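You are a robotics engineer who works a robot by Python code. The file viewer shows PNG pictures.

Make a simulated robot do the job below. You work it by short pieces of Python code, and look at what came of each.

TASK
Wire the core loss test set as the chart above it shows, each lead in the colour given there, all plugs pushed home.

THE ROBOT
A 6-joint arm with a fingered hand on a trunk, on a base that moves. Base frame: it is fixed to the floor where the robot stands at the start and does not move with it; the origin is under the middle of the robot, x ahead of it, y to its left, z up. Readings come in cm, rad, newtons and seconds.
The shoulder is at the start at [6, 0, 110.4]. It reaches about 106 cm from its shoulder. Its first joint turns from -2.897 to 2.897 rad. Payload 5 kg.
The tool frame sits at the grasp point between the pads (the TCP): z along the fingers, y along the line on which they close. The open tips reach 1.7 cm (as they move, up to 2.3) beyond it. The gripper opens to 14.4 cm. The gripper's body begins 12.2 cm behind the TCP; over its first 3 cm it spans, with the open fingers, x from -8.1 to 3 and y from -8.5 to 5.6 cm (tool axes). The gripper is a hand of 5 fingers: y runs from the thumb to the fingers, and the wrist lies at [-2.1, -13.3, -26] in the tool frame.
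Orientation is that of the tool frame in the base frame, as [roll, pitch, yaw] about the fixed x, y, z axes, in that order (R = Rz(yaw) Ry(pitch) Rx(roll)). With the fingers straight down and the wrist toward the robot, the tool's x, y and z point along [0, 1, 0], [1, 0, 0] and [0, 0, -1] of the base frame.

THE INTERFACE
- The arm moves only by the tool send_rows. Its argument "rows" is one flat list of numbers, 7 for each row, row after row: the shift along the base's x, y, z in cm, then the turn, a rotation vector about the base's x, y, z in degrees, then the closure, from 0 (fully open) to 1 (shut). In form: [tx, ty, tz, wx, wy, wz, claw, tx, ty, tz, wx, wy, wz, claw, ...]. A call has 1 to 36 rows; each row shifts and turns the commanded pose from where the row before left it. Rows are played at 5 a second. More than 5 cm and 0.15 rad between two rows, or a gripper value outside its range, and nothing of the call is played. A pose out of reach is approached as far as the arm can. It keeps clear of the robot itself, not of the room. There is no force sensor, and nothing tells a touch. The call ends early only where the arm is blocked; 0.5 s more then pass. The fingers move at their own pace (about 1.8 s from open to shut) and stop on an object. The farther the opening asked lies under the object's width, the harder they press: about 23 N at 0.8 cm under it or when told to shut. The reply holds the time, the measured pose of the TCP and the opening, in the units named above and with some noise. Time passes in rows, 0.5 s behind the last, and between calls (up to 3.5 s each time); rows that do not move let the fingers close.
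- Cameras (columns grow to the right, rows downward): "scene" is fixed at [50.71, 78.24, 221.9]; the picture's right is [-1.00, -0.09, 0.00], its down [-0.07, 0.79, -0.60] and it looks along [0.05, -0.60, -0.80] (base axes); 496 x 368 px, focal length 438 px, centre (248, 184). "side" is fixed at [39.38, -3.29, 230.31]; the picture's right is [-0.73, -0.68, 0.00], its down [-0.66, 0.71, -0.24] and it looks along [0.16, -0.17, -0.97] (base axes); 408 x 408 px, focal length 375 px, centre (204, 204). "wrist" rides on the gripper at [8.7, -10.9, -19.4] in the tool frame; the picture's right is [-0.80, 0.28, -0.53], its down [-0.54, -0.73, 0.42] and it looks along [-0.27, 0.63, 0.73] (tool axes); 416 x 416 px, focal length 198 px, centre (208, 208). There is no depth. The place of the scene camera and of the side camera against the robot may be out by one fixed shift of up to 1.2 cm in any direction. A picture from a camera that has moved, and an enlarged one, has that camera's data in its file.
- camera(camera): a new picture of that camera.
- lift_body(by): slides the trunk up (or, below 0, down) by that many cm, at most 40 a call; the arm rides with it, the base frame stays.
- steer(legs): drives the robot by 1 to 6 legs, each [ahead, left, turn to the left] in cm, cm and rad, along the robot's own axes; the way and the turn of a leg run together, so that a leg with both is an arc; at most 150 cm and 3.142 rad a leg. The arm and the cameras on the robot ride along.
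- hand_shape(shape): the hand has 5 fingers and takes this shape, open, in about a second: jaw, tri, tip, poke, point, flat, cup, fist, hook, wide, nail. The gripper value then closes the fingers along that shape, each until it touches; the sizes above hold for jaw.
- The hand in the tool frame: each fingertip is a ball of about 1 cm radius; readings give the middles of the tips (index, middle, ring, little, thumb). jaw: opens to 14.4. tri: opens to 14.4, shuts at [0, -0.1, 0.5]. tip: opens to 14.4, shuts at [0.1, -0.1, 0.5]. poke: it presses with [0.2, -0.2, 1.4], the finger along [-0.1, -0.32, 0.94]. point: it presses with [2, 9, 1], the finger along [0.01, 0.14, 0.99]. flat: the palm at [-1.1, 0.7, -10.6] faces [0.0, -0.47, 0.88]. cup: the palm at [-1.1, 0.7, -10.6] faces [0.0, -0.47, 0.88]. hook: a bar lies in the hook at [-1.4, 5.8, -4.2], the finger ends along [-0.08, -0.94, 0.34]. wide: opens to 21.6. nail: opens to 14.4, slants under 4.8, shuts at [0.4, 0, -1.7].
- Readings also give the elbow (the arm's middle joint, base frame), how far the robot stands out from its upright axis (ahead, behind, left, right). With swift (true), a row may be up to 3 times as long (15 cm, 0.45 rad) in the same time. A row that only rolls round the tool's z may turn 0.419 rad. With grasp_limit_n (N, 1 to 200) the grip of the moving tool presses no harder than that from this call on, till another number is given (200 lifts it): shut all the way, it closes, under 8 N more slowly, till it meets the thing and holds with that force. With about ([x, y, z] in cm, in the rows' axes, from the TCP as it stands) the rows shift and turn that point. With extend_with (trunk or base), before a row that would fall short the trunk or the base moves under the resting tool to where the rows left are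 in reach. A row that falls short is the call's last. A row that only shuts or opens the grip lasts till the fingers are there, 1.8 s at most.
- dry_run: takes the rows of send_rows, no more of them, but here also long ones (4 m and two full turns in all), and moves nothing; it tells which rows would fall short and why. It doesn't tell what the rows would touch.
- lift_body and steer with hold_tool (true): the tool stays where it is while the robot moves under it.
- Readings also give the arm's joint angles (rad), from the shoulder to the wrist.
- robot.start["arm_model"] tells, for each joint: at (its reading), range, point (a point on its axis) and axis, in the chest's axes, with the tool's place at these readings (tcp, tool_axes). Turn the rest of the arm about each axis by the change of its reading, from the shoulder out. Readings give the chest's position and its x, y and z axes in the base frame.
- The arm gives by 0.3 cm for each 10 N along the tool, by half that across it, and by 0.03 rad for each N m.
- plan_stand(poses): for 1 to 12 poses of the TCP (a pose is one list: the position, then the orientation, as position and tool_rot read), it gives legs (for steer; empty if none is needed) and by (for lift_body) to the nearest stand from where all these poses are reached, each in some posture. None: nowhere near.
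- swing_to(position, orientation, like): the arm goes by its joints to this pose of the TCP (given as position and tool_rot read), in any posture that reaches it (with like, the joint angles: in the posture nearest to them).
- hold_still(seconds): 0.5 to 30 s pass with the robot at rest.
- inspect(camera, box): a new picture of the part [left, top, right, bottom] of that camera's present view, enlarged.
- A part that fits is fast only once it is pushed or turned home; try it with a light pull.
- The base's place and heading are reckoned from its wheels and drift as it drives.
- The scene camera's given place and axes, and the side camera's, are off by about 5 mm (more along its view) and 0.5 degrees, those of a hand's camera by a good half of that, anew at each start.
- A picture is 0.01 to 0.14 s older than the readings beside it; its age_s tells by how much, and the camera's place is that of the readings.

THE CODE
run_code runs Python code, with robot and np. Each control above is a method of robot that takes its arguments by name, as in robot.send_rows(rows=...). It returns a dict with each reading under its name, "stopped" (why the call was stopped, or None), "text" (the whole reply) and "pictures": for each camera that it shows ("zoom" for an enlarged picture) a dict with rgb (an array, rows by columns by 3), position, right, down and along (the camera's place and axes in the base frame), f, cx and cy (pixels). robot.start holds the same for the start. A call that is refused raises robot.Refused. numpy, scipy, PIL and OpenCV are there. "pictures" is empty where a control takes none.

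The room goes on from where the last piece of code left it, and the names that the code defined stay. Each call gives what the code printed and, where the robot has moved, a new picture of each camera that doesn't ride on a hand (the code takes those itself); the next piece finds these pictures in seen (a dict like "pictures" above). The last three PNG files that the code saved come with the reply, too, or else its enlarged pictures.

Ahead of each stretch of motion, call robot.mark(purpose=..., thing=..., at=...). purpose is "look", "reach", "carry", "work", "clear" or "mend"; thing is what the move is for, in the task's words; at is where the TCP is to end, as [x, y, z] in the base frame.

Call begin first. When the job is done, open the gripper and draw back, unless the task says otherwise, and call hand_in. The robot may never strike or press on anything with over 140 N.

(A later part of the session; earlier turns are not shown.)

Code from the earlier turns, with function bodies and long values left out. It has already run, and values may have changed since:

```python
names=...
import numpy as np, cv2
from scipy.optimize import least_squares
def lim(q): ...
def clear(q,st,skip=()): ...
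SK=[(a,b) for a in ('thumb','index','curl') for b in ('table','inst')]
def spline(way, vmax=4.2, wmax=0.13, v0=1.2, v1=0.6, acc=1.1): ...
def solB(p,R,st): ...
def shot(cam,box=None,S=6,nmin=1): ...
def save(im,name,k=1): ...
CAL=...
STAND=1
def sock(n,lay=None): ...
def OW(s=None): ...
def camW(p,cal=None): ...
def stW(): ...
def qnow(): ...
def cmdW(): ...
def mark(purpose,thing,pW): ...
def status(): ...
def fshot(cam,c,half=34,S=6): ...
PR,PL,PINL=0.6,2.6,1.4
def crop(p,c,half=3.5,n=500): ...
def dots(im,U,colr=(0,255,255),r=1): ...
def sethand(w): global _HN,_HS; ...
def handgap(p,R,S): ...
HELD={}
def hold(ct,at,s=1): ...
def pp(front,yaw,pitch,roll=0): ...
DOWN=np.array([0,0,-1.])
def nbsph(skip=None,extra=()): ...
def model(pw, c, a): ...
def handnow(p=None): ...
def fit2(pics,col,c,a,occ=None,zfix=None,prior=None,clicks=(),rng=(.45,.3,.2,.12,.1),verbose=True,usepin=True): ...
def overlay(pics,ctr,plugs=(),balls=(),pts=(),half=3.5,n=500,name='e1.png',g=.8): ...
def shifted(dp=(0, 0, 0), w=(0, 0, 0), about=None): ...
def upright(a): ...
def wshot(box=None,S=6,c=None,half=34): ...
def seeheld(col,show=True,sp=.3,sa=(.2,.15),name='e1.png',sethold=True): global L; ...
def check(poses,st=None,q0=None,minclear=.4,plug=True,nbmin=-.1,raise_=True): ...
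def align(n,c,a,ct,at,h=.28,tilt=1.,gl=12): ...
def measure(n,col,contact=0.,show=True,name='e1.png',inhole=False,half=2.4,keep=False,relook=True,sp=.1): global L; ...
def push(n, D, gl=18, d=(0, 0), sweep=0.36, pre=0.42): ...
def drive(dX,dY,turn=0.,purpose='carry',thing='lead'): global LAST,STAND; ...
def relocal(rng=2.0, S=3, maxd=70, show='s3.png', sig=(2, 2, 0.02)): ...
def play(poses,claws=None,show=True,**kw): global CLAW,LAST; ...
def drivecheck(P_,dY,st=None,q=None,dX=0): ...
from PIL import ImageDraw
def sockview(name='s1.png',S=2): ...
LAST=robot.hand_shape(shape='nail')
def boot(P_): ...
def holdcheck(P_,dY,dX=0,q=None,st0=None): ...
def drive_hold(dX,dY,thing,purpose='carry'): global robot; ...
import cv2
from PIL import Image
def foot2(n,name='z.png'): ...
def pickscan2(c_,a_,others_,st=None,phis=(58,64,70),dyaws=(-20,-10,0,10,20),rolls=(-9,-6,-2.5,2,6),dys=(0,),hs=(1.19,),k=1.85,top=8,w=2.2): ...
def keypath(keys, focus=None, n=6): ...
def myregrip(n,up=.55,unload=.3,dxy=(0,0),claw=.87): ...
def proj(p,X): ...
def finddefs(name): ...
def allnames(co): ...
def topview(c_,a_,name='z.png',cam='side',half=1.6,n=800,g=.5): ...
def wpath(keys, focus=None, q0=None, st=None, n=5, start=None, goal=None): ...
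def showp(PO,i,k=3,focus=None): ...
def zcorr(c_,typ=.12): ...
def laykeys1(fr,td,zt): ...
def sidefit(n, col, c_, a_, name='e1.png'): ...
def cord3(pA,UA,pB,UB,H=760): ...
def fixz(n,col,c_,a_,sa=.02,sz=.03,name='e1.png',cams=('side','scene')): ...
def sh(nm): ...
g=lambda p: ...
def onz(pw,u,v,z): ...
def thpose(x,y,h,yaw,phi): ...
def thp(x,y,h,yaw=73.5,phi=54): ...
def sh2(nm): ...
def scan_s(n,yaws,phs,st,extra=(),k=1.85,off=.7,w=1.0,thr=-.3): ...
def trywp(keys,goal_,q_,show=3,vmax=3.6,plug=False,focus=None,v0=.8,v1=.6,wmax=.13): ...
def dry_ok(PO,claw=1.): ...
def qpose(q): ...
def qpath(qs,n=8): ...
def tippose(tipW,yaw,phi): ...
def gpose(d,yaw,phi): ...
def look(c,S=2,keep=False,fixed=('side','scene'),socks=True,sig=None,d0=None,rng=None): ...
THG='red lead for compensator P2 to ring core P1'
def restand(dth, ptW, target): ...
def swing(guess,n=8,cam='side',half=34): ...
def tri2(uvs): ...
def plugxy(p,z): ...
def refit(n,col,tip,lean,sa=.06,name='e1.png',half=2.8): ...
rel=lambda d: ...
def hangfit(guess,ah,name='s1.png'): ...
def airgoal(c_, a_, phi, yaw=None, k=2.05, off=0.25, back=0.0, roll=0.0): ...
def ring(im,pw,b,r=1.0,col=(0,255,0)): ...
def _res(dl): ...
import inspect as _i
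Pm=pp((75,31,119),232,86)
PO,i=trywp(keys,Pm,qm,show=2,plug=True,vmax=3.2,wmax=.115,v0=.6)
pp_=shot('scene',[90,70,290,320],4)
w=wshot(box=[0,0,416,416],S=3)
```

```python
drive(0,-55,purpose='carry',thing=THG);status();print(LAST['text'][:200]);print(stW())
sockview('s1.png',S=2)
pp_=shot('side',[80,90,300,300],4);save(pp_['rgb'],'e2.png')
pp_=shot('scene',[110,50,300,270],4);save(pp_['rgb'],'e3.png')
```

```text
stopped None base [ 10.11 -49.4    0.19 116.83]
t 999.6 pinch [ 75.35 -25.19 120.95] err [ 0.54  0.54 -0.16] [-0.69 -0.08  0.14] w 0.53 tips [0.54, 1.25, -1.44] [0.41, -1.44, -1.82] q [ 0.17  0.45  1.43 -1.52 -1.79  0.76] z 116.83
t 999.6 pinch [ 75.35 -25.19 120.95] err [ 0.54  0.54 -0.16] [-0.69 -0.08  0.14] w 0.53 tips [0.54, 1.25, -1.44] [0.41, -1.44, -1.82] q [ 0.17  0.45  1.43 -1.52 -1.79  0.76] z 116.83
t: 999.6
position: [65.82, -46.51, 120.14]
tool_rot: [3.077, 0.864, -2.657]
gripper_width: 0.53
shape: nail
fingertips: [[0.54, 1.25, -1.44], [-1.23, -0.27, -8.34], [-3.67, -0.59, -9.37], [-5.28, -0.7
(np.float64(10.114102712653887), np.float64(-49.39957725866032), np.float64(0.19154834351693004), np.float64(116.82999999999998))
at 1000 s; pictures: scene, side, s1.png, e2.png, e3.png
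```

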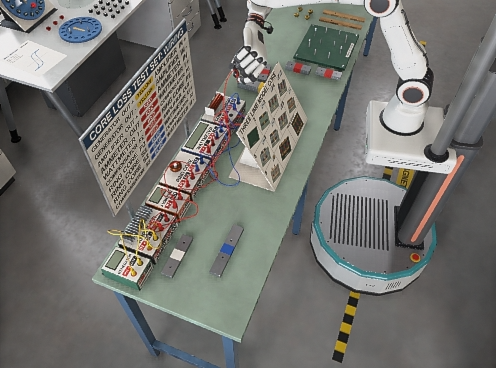

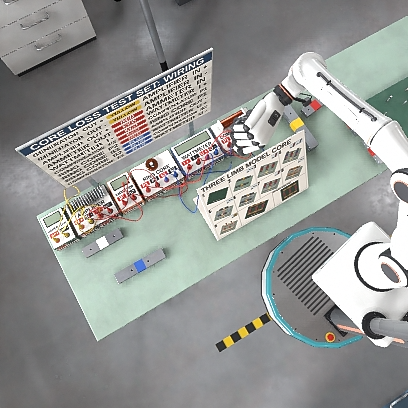

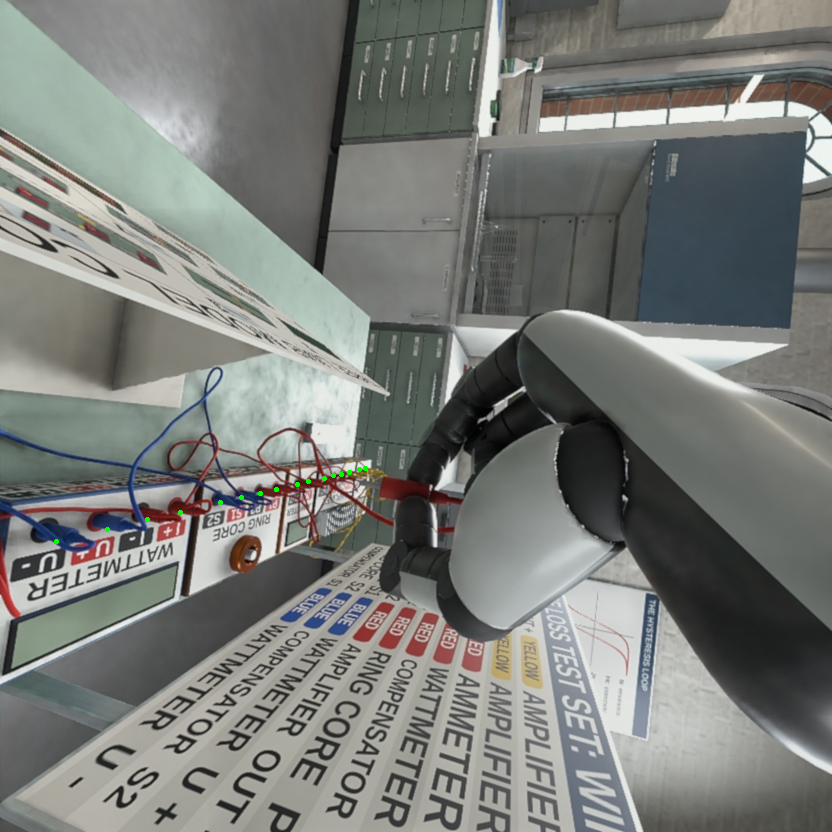

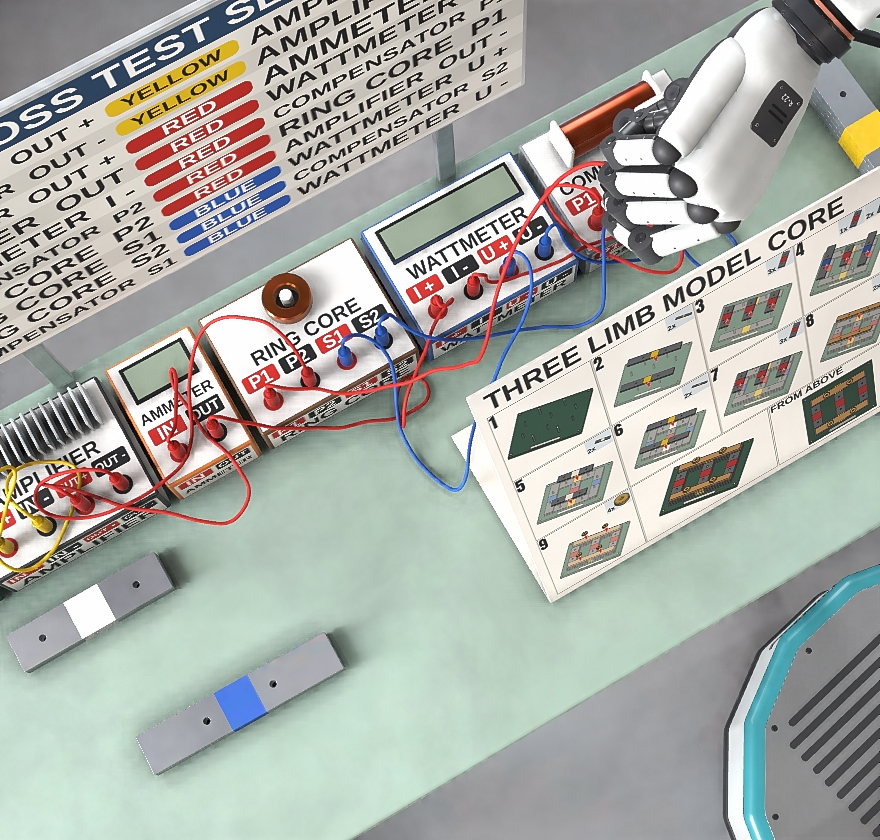

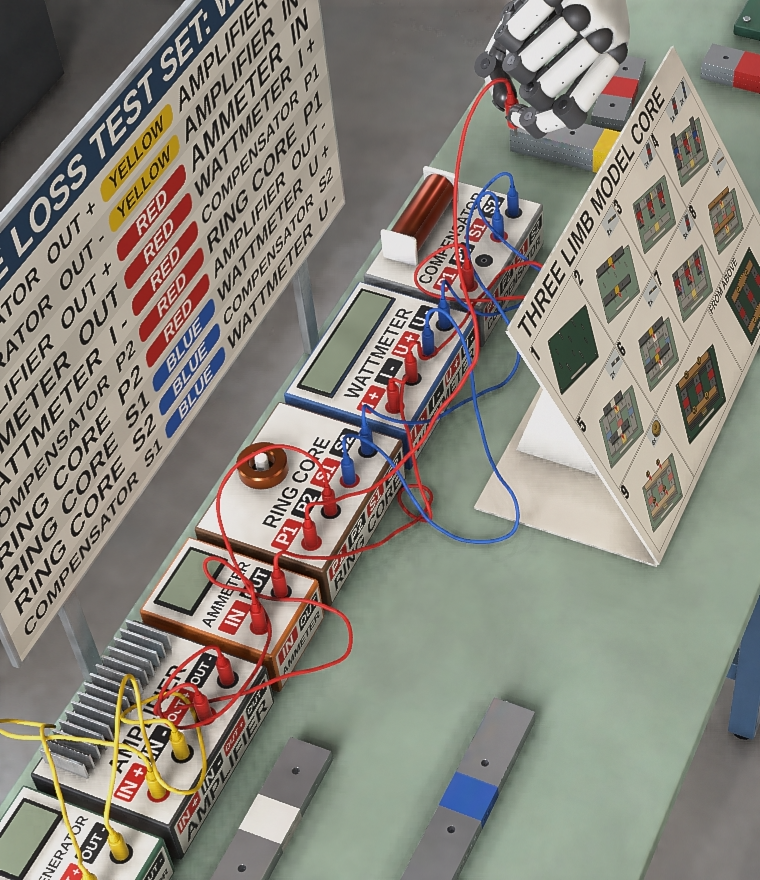

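```python
try:
    r_=relocal(rng=2.5);print(r_)
except Exception as e:print('relocal',e)
print(stW())
sockview('s1.png',S=2)
r_=seeheld('r')
for nme in ['measure','align','enter2','push','pull2','letgo','height','foot2']:
    try: sh(nme)
    except Exception as e: print(nme,e)
```

```text
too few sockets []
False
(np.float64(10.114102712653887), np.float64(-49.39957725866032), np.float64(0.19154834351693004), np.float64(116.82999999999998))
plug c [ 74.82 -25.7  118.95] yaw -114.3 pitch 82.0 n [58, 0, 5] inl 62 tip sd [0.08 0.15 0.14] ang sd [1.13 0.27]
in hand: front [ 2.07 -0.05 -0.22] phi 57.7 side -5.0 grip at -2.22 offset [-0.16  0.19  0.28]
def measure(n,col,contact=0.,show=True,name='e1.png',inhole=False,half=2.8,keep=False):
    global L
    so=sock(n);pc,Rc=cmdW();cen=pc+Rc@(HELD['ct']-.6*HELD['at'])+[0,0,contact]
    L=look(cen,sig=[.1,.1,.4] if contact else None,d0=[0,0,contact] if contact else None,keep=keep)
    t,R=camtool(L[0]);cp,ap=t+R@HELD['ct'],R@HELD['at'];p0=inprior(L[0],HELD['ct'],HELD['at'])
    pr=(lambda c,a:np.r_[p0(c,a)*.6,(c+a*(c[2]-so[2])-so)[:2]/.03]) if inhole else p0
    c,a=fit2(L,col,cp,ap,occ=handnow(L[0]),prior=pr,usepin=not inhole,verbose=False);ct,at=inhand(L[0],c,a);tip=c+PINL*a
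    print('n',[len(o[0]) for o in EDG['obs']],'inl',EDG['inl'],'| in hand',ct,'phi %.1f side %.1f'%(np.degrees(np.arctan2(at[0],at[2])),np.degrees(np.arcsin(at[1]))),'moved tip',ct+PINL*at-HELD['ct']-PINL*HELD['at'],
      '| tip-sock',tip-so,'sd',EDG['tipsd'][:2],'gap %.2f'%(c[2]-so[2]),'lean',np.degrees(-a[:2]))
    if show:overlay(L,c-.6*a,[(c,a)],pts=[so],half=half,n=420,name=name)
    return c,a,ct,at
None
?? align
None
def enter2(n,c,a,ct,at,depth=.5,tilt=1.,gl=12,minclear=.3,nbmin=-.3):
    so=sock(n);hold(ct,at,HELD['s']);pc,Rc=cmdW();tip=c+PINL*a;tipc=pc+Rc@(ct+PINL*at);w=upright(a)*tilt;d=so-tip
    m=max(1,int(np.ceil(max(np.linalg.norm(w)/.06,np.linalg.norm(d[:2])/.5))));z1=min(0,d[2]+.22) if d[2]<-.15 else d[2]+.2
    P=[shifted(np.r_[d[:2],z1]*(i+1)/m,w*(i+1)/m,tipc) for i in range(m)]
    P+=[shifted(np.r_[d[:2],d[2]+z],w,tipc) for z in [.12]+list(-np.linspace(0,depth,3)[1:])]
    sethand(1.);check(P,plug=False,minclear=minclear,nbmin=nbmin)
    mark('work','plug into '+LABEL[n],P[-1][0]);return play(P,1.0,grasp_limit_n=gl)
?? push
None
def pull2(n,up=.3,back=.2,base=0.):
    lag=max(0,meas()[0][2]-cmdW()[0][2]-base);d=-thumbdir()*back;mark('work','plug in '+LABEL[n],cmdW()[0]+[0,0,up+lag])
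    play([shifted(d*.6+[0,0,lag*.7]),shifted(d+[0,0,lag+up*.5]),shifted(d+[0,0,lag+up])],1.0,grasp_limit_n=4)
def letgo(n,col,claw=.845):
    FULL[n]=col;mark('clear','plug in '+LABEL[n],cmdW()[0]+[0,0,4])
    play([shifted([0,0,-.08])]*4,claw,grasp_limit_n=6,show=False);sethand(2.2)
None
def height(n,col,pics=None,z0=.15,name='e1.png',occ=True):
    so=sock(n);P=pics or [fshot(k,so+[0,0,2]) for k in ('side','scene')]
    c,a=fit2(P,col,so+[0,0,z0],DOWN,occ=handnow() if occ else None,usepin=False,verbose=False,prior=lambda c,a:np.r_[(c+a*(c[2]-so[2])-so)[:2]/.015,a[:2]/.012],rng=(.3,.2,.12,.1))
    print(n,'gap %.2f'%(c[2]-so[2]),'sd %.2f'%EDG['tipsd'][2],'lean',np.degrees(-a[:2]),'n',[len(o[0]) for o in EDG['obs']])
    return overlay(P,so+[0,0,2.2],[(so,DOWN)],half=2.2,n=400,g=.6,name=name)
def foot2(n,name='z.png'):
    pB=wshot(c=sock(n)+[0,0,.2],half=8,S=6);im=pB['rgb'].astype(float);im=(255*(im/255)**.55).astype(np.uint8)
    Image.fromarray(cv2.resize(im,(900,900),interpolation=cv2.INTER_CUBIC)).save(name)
at 1000 s; pictures: s1.png, e1.png
```

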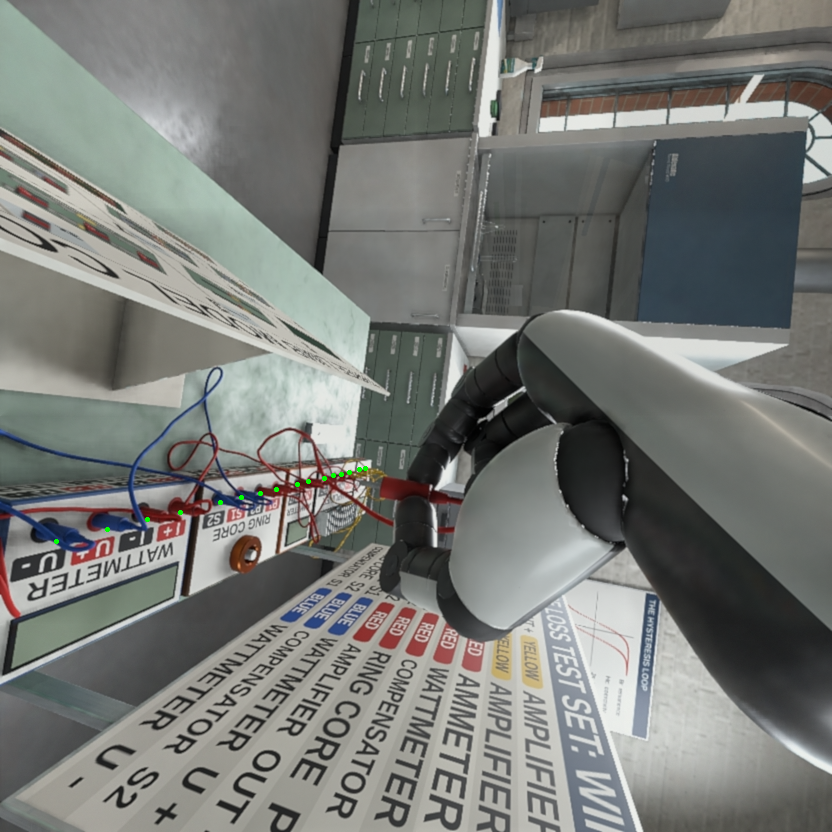

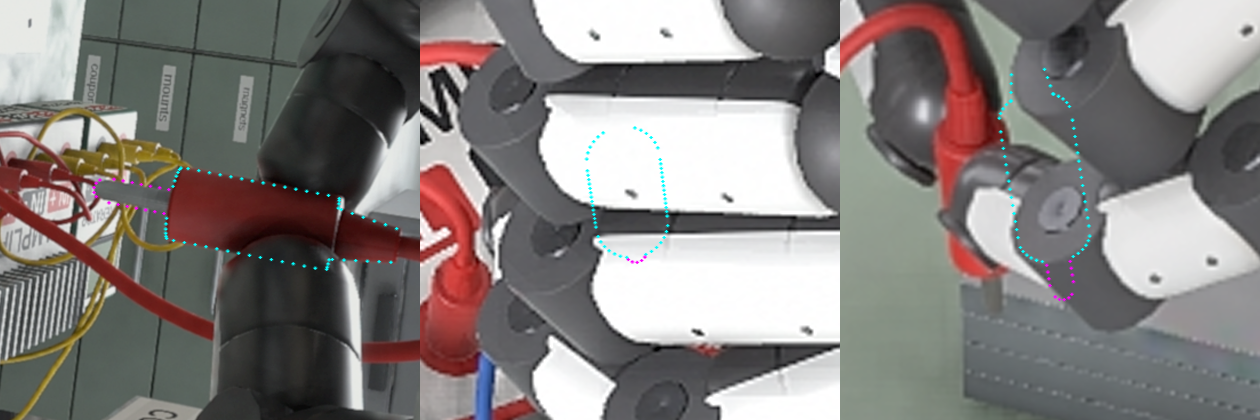

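```python
w=wshot(box=[0,215,200,300],S=6);pw=camW(w);im=Image.fromarray((255*(w['rgb']/255.)**.7).astype(np.uint8));d_=ImageDraw.Draw(im)
for n in names:
    if (sock(n)-pw['position'])@pw['along']>3:
        u,v=proj(pw,sock(n));d_.ellipse([u-2,v-2,u+2,v+2],fill=(0,255,0));print(n,round(u),round(v))
im.save('e1.png');print(im.size)
cS=cmdW()[0]+cmdW()[1]@HELD['ct'];aS=cmdW()[1]@HELD['at']
pS=fshot('scene',cS+[0,0,1.5],half=16);qS=crop(pS,cS+[0,0,1.5],4,700);pwS=camW(qS);imS=(255*(qS['rgb']/255.)**.7).astype(np.uint8)
X,N,K=model(pwS,cS,aS);dots(imS,proj(pwS,X));save(imS,'e2.png');print(proj(pwS,cS),proj(pwS,cS+PINL*aS),proj(pwS,cS-4.2*aS))
```

```text
G+ 1097 117
G- 1079 121
AI+ 1049 128
AI- 1026 133
AO+ 1002 139
AO- 975 145
MI 928 156
MO 892 165
RP1 830 179
RP2 782 191
RS1 726 204
RS2 662 219
WI+ 542 247
WI- 443 271
WU+ 322 299
WU- 171 335
CP1 -148 410
CP2 -454 482
CS1 -897 587
CS2 -1596 751
(1200, 510)
[351.43 454.04] [365.38 541.69] [308.3  183.02]
at 1000 s; pictures: e1.png, e2.png
```

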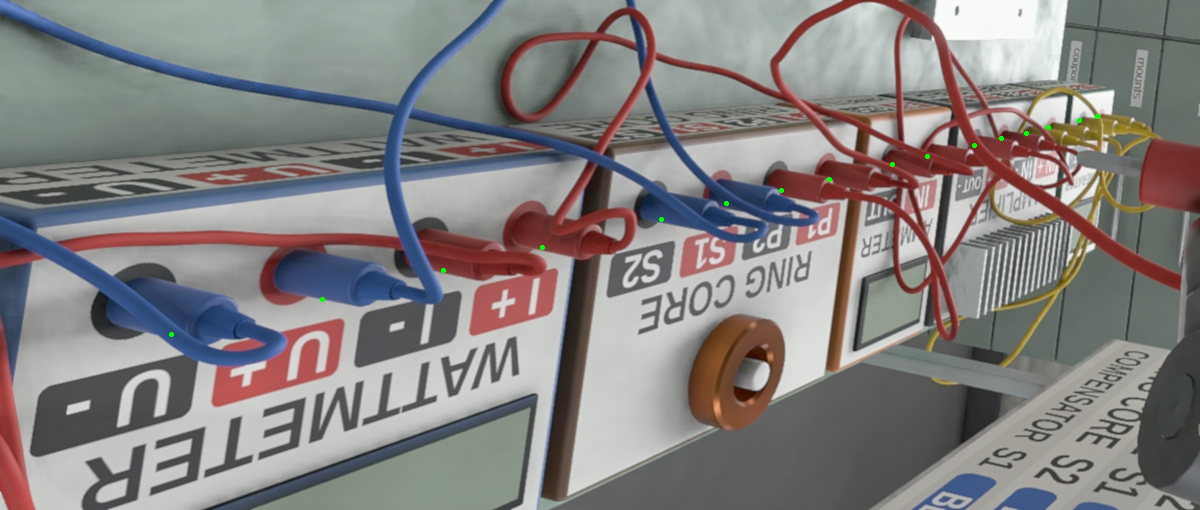

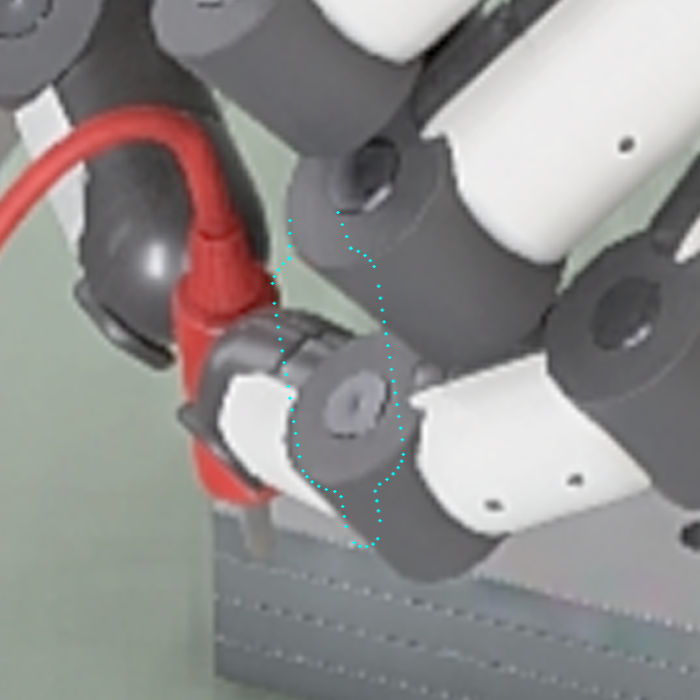

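```python
clk={'WU-':(133,303),'WU+':(294,271),'WI-':(420,246),'WI+':(526,224),'RS2':(650,200),'RS1':(717,187),'RP2':(775,177),'RP1':(824,170)}
s0=CAL['stands'][STAND].copy();print(s0,stW())
tip0=cmdW()[0]+cmdW()[1]@(HELD['ct']+PINL*HELD['at']);print(tip0)
def _r(x):
    CAL['stands'][STAND]=s0.copy();restand_(x)
    pw=camW(w);r=[]
    for n,uv in clk.items():r+=list((proj(pw,sock(n))-np.array(uv))/2.5)
    t_=cmdW()[0]+cmdW()[1]@(HELD['ct']+PINL*HELD['at'])
    r+=list((proj(pwS,t_)-np.array([263,555]))/25)
    r+=[x[2]/.02]
    return np.array(r)
def restand_(x):
    A,t=OW();pb=A.T@(tip0-t);s=CAL['stands'][STAND].copy();s[2]+=x[2];A2,t2=OW(s);d=tip0+[x[0],x[1],0]-(A2@pb+t2);s[:2]+=d[:2];CAL['stands'][STAND]=s
f_=least_squares(_r,np.zeros(3),x_scale=[1,1,.01]);print(f_.x,np.round(_r(f_.x),1),np.sqrt(np.diag(np.linalg.inv(f_.jac.T@f_.jac))));print(stW());status()
```

```text
[-1.29 -2.03  0.04] (np.float64(10.114102712653887), np.float64(-49.39957725866032), np.float64(0.19154834351693004), np.float64(116.82999999999998))
[ 74.66 -25.82 117.46]
[1.08 0.86 0.01] [ 1.2 -0.2  0.3  0.   0.5  0.  -0.8  0.6 -0.7  0.4 -1.   0.3 -1.4 -0.2 -1.1 -1.3 -0.5  0.4  0.5] [0.05 0.04 0.  ]
(np.float64(11.426625477302014), np.float64(-49.173448612952505), np.float64(0.2013291175466749), np.float64(116.82999999999998))
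t 999.6 pinch [ 76.42 -24.33 120.95] err [ 0.53  0.55 -0.16] [-0.69 -0.09  0.14] w 0.53 tips [0.54, 1.25, -1.44] [0.41, -1.44, -1.82] q [ 0.17  0.45  1.43 -1.52 -1.79  0.76] z 116.83
at 1000 s; pictures: none, as the robot has not moved
```

```python
n='CP2'
pS=fshot('scene',sock(n)+[0,0,2],half=22);save((255*(cv2.resize(pS['rgb'],(900,900),interpolation=cv2.INTER_CUBIC)/255.)**.75).astype(np.uint8),'e2.png')
sethand(.53);NBs=nbsph(n)
for yw in (238,242,244,246,248,250):
    P_=pp(sock(n),yw,90);gg=handgap(*P_,NBs);q=solB(*P_,stW());print(yw,{k:round(float(v),1) for k,v in gg.items()},'%.1f %s-%s'%clear(q,stW(),SK),np.round(q,2),round(lim(q),2))
YW=245
Ph=pp(sock(n)+[0,0,2.8],YW,90)
way=[cmdW(),pp((79.5,-28.5,113),241,87),pp((82.6,-32.4,103),244,90),pp(sock(n)+[0,0,5.5],YW,90),Ph]
PO=spline(way,vmax=3.2,v0=.8,v1=.5);i=check(PO,raise_=False);showp(PO,i,2);dry_ok(PO)
```

```text
238 {'palm': 3.3, 'thumb': 0.4, 'index': 2.2, 'curl': 1.4, 'cam': 12.3} 1.3 thumb-coil [ 0.34  1.1   1.1  -1.44 -1.95  0.37] 0.91
242 {'palm': 3.0, 'thumb': 0.7, 'index': 2.3, 'curl': 1.3, 'cam': 12.4} 1.1 thumb-coil [ 0.34  1.16  0.99 -1.42 -2.06  0.44] 0.81
244 {'palm': 2.8, 'thumb': 0.9, 'index': 2.3, 'curl': 1.3, 'cam': 12.4} 1.0 thumb-coil [ 0.33  1.19  0.93 -1.4  -2.11  0.48] 0.75
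246 {'palm': 2.6, 'thumb': 1.1, 'index': 2.4, 'curl': 1.2, 'cam': 12.4} 0.8 thumb-coil [ 0.33  1.22  0.87 -1.38 -2.17  0.53] 0.69
248 {'palm': 2.5, 'thumb': 1.3, 'index': 2.4, 'curl': 1.2, 'cam': 12.5} 0.6 thumb-coil [ 0.32  1.26  0.81 -1.35 -2.24  0.58] 0.62
250 {'palm': 2.3, 'thumb': 1.5, 'index': 2.4, 'curl': 1.2, 'cam': 12.6} 0.3 fore-card [ 0.32  1.29  0.73 -1.32 -2.31  0.64] 0.55
n 11 lim 0.66 man 5.8 jump 0.11 clear 1.2 thumb-coil@10 seated 2.1 plug 1.4
[ 77. -26. 120.] (233, 83, 2) [ 0.2   0.49  1.41 -1.48 -1.87  0.74] 8.3 index-card
[ 79. -28. 116.] (241, 87, 0) [ 0.25  0.7   1.22 -1.37 -2.09  0.73] 5.6 index-card
[ 81. -31. 110.] (243, 89, 0) [ 0.3   0.86  1.11 -1.34 -2.16  0.68] 4.6 index-card
[ 83. -33. 104.] (244, 90, 0) [ 0.32  1.01  1.01 -1.34 -2.19  0.62] 5.1 index-card
[ 83. -34.  99.] (245, 90, 0) [ 0.33  1.12  0.94 -1.35 -2.19  0.58] 2.8 thumb-coil
[ 83. -34.  97.] (245, 90, 0) [ 0.33  1.15  0.92 -1.37 -2.17  0.54] 1.2 thumb-coil
every row is in reach
fingertips at the last pose, as now bent (base frame): [[67.6, -57.3, 96.9], [65.7, -61.9, 101.9], [66.3, -62.0, 104.4], [66.7, -61.9, 106.2], [69.6, -59.3, 96.9]]
at 1000 s; pictures: scene, side, e2.png
```

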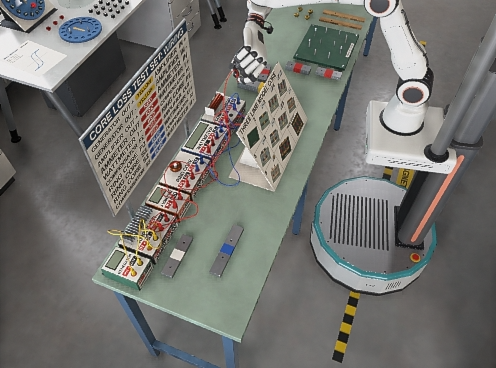

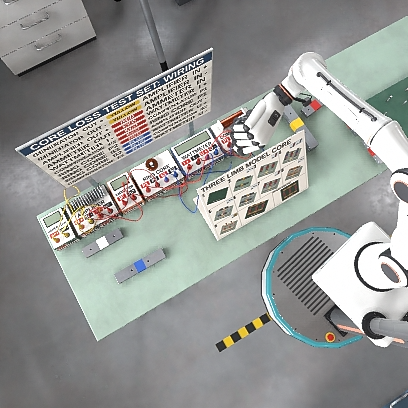

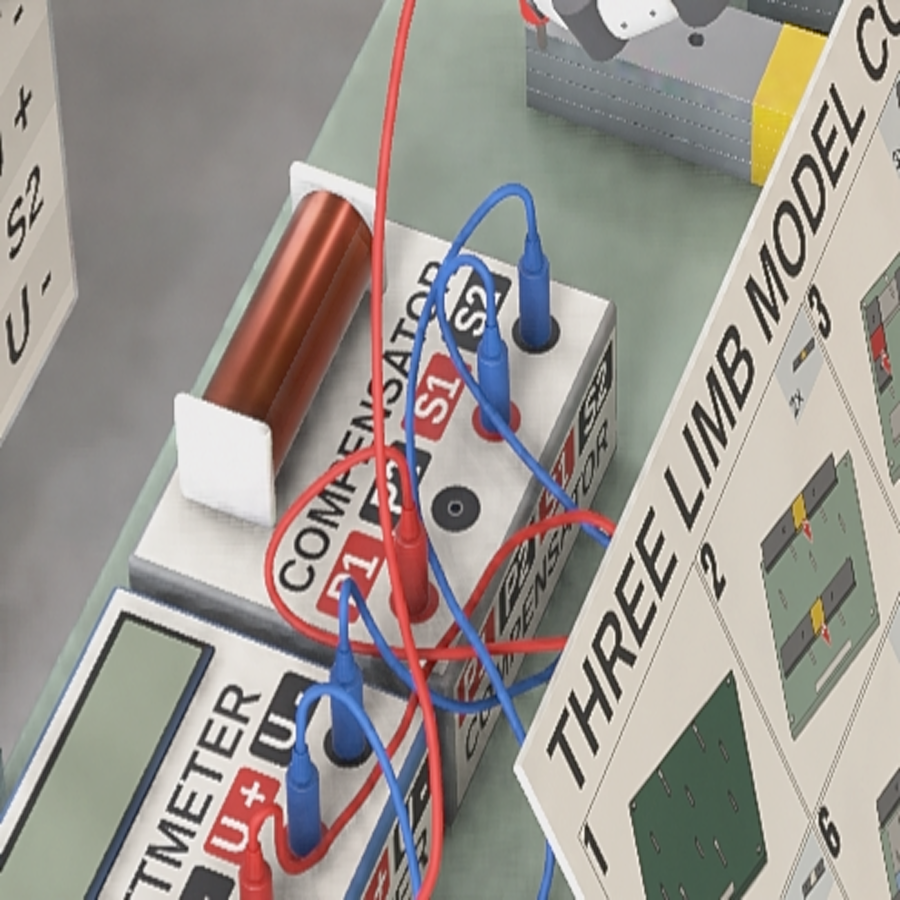

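```python
YW=243
Ph=pp(sock(n)+[-.2,0,5.5],YW,90)
way=[cmdW(),pp((79.5,-28.5,113),240,87),pp((82.5,-32.4,103),243,90),Ph]
PO=spline(way,vmax=3.2,v0=.8,v1=.6);i=check(PO,raise_=False);dry_ok(PO)
mark('carry',THG,pp(sock(n),YW,90)[0]);play(PO,1.,grasp_limit_n=8)
w=wshot(c=sock(n)+[0,0,3],half=60,S=6);save((255*(cv2.resize(w['rgb'],(1000,1000),interpolation=cv2.INTER_CUBIC)/255.)**.65).astype(np.uint8),'e3.png')
pS=fshot('scene',sock(n)+[0,0,3],half=22);save((255*(cv2.resize(pS['rgb'],(800,800),interpolation=cv2.INTER_CUBIC)/255.)**.75).astype(np.uint8),'e2.png')
LOOKRNG=.9
c,a,ct,at=measure(n,'r',half=5)
```

```text
n 11 lim 0.70 man 6.5 jump 0.10 clear 3.3 thumb-coil@10 seated 3.8 plug 4.1
every row is in reach
fingertips at the last pose, as now bent (base frame): [[67.4, -57.2, 99.6], [65.3, -61.8, 104.6], [66.0, -61.8, 107.1], [66.4, -61.8, 108.9], [69.3, -59.3, 99.6]]
t 1003.0 pinch [ 83.6  -33.11  99.65] err [ 0.45  0.63 -0.19] [-0.45 -0.3  -0.07] w 0.62 tips [0.46, 1.21, -1.62] [0.35, -1.53, -1.82] q [ 0.33  1.08  0.98 -1.38 -2.12  0.54] z 116.86
no sockets seen
n [49, 20, 52] inl 114 dw [ 0.07 -0.01  0.05] | in hand [ 2.    0.04 -0.18] phi 55.0 side -2.1 moved tip [-0.1   0.16  0.1 ] | tip-sock [-0.21  0.18  4.2 ] sd [0.02 0.05] gap 5.60 lean [ 1.37 -3.76]
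at 1003 s; pictures: scene, side, e3.png, e2.png, e1.png
```

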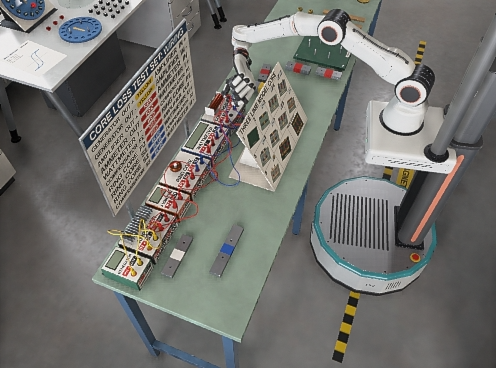

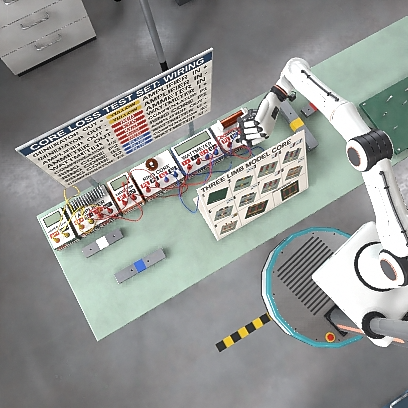

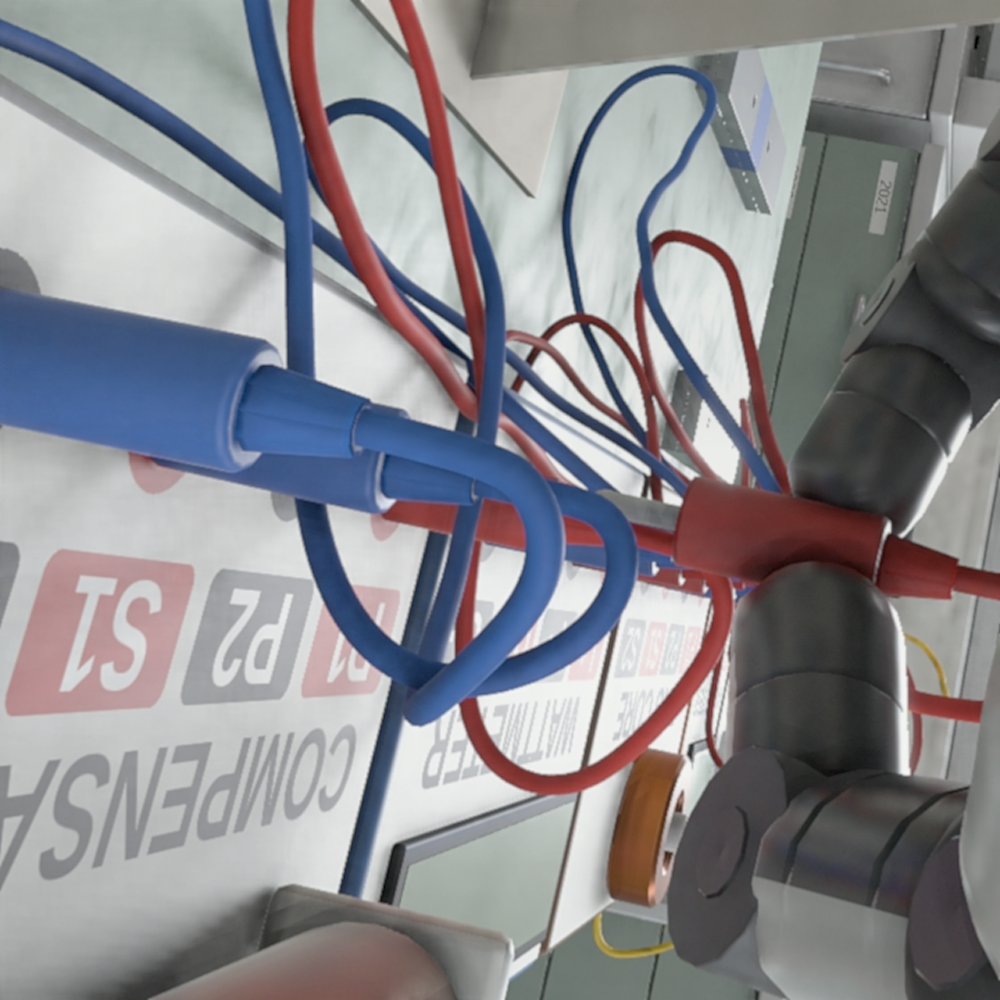

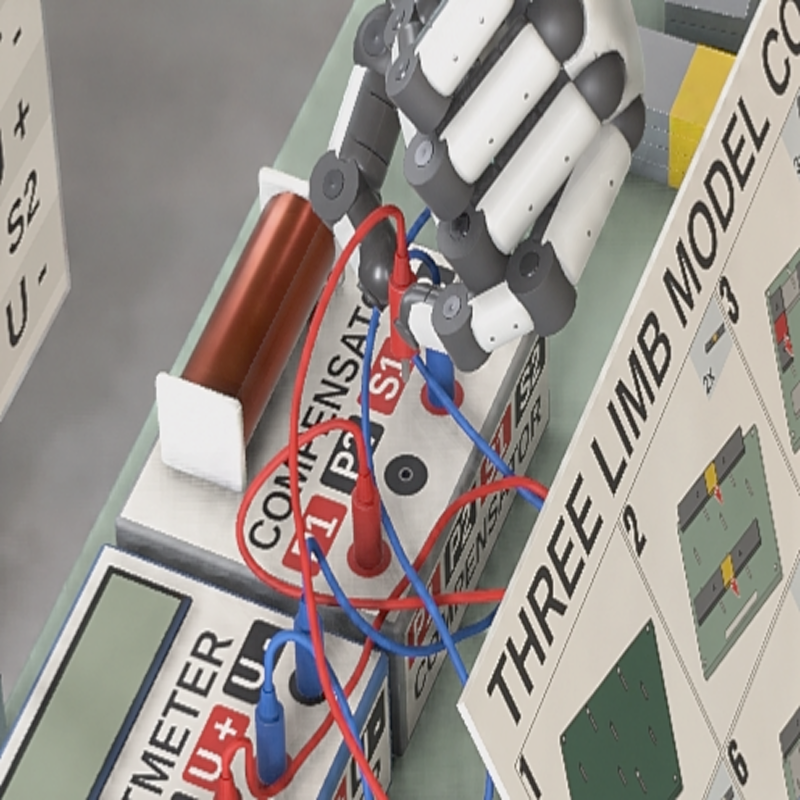

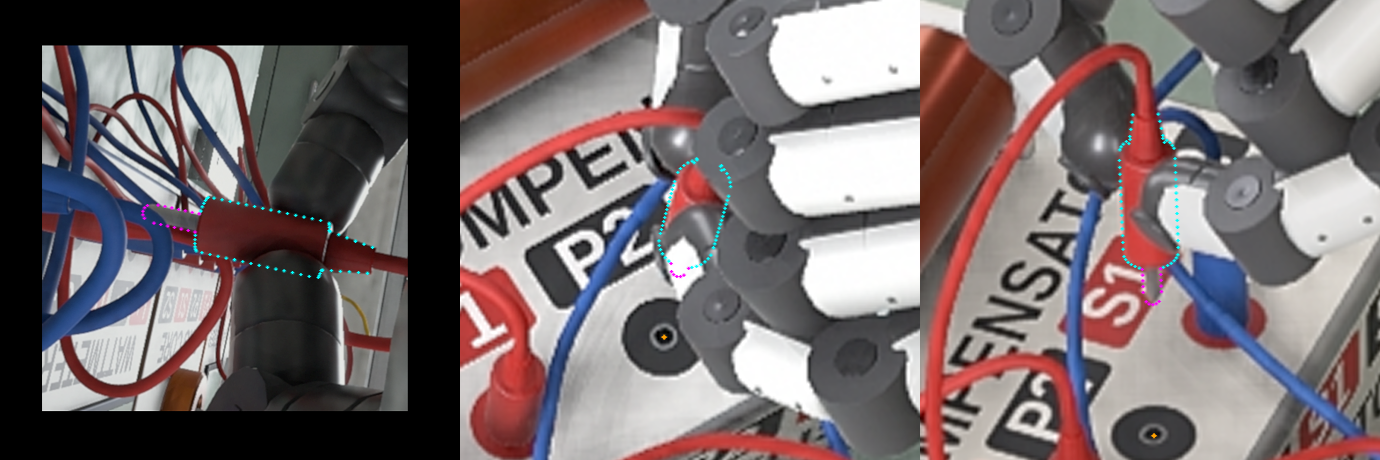

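```python
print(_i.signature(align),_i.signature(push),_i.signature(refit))
hold(ct,at);pc,Rc=cmdW();tip=c+PINL*a;tipc=pc+Rc@(ct+PINL*at);wv=upright(a);so=sock(n);dd=so+[0,0,.5]-tip
fr=[(.5,.15),(1,.38),(1,.62),(1,.82),(1,.94),(1,1)]
PO=[shifted(np.r_[dd[:2]*f1,dd[2]*f2],wv*f1,tipc) for f1,f2 in fr]
sethand(.62);i=check(PO,plug=False,raise_=False);dry_ok(PO)
mark('carry',THG,PO[-1][0]);play(PO,1.,grasp_limit_n=8)
c,a,ct,at=measure(n,'r',half=3.2)
w=wshot(c=sock(n)+[0,0,2.5],half=45,S=6);save((255*(cv2.resize(w['rgb'],(900,900),interpolation=cv2.INTER_CUBIC)/255.)**.6).astype(np.uint8),'e3.png')
pS=fshot('scene',sock(n)+[0,0,2],half=12);save((255*(cv2.resize(pS['rgb'],(800,800),interpolation=cv2.INTER_CUBIC)/255.)**.75).astype(np.uint8),'e2.png')
```

```text
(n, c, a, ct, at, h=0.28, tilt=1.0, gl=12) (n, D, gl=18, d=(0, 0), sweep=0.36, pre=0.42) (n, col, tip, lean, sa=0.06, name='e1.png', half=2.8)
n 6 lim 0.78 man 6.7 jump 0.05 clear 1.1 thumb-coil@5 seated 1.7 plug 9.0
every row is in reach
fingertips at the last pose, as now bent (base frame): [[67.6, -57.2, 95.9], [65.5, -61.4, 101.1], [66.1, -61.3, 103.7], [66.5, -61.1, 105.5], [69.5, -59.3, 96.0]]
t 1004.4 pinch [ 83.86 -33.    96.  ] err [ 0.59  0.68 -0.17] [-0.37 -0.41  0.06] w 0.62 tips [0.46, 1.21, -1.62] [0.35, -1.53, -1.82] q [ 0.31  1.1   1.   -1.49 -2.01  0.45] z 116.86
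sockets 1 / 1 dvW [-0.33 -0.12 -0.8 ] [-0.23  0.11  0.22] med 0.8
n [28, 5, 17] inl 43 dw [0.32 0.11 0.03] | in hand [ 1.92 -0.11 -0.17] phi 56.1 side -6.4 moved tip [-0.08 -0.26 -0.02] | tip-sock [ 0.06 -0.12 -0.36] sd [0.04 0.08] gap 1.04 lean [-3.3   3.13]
at 1004 s; pictures: scene, side, e1.png, e3.png, e2.png
```

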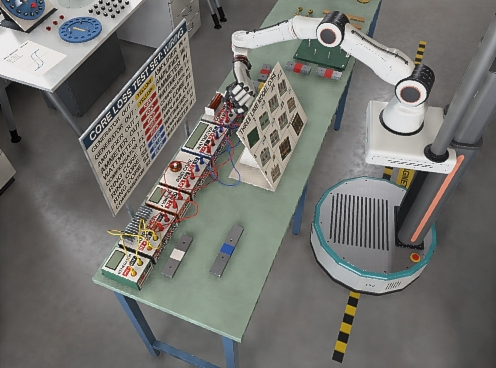

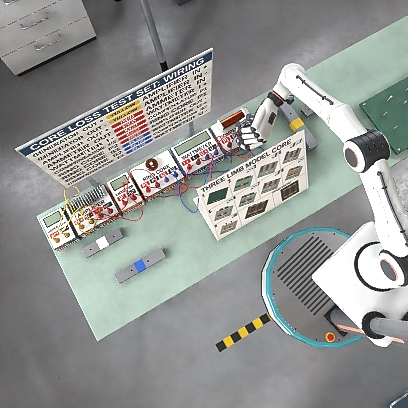

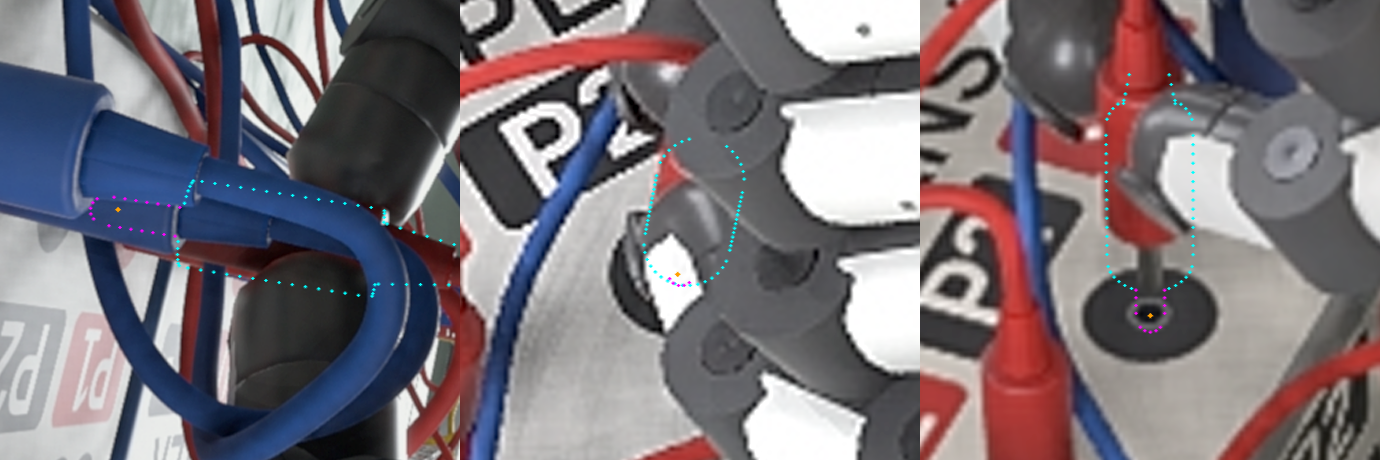

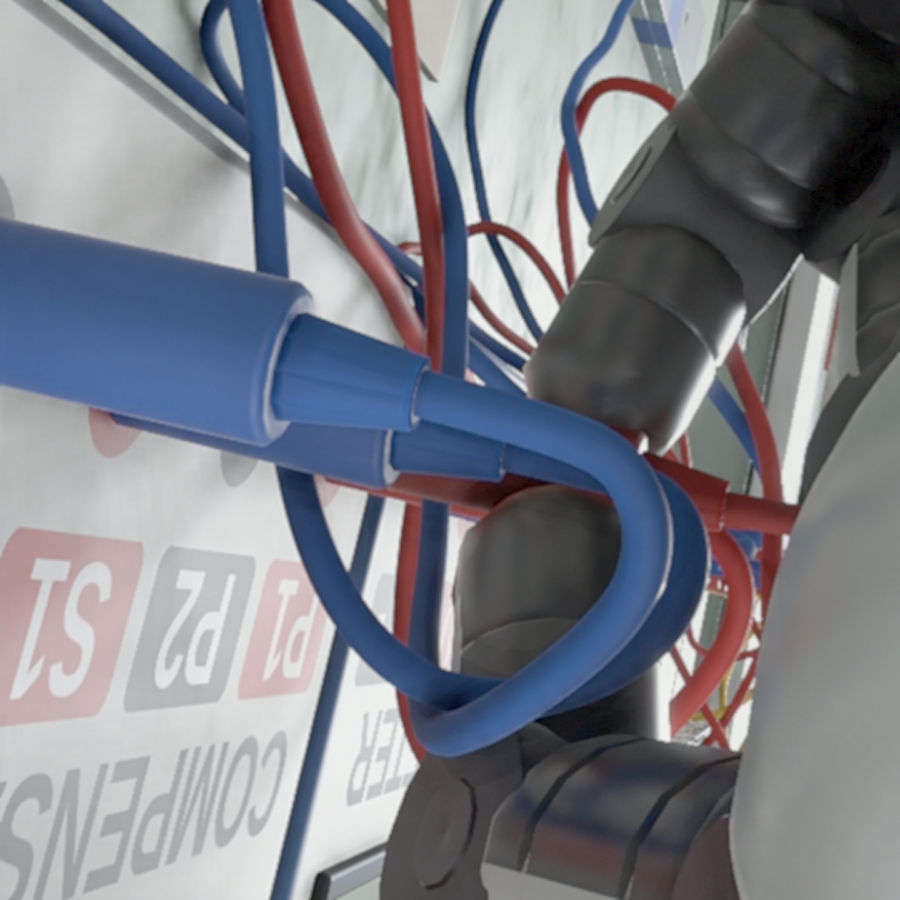

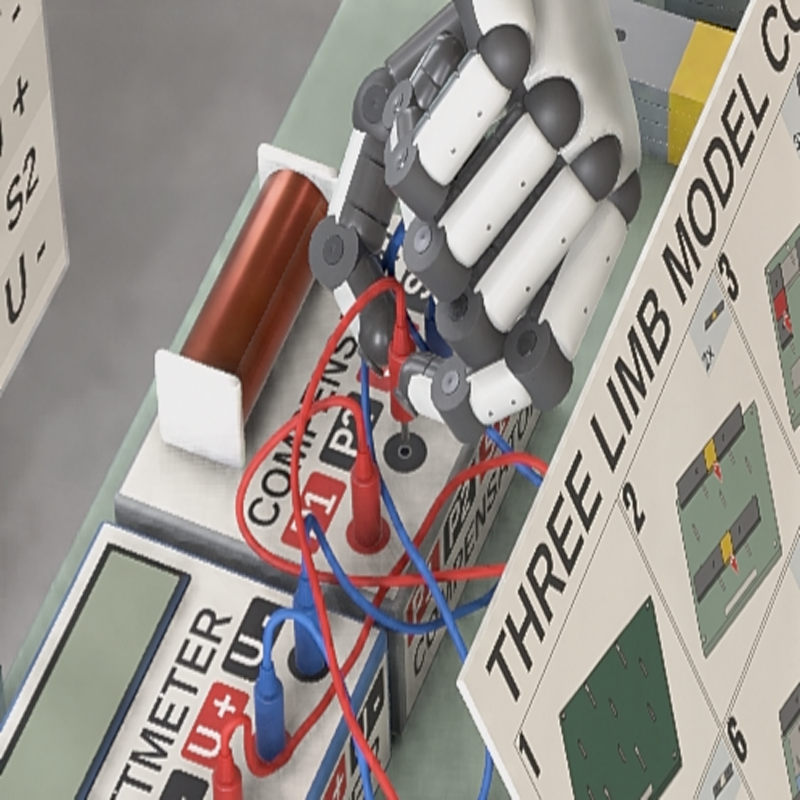

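```python
print(stW(),HELD['ct'],HELD['at'])
cp=so+[0,0,.5+PINL]
P2=[fshot(k,cp+[0,0,.6],half=14) for k in ('side','scene')]
overlay(P2,cp+[0,0,.6],[(cp,DOWN)],pts=[so],half=3,n=700,name='e1.png',g=.6)
pwS=camW(P2[1]);e_=so-pwS['position'];print(e_/np.linalg.norm(e_))
pwD=camW(P2[0]);e_=so-pwD['position'];print(e_/np.linalg.norm(e_))
c2,a2=fit2(P2,'r',cp,DOWN,occ=handnow(),prior=lambda c,a:np.r_[(c-cp)/[.15,.15,.08],a[:2]/.03],rng=(.25,.2,.12,.1))
print(c2+PINL*a2-so,np.degrees(-a2[:2]))
overlay(P2,cp+[0,0,.6],[(c2,a2)],pts=[so],half=3,n=700,name='e2.png',g=.6)
```

```text
(np.float64(11.576147163130164), np.float64(-49.20416124011314), np.float64(0.20142803032283393), np.float64(116.85999999999999)) [ 2.    0.04 -0.18] [ 0.82 -0.04  0.57]
[ 0.31 -0.66 -0.69]
[ 0.3  -0.27 -0.92]
plug c [ 83.29 -33.37  93.95] yaw -126.9 pitch 89.2 n [4, 32] inl 36 tip sd [0.05 0.07 0.05] ang sd [0.99 0.64]
[-0.05 -0.02  0.43] [0.46 0.62]
at 1004 s; pictures: e1.png, e2.png
```

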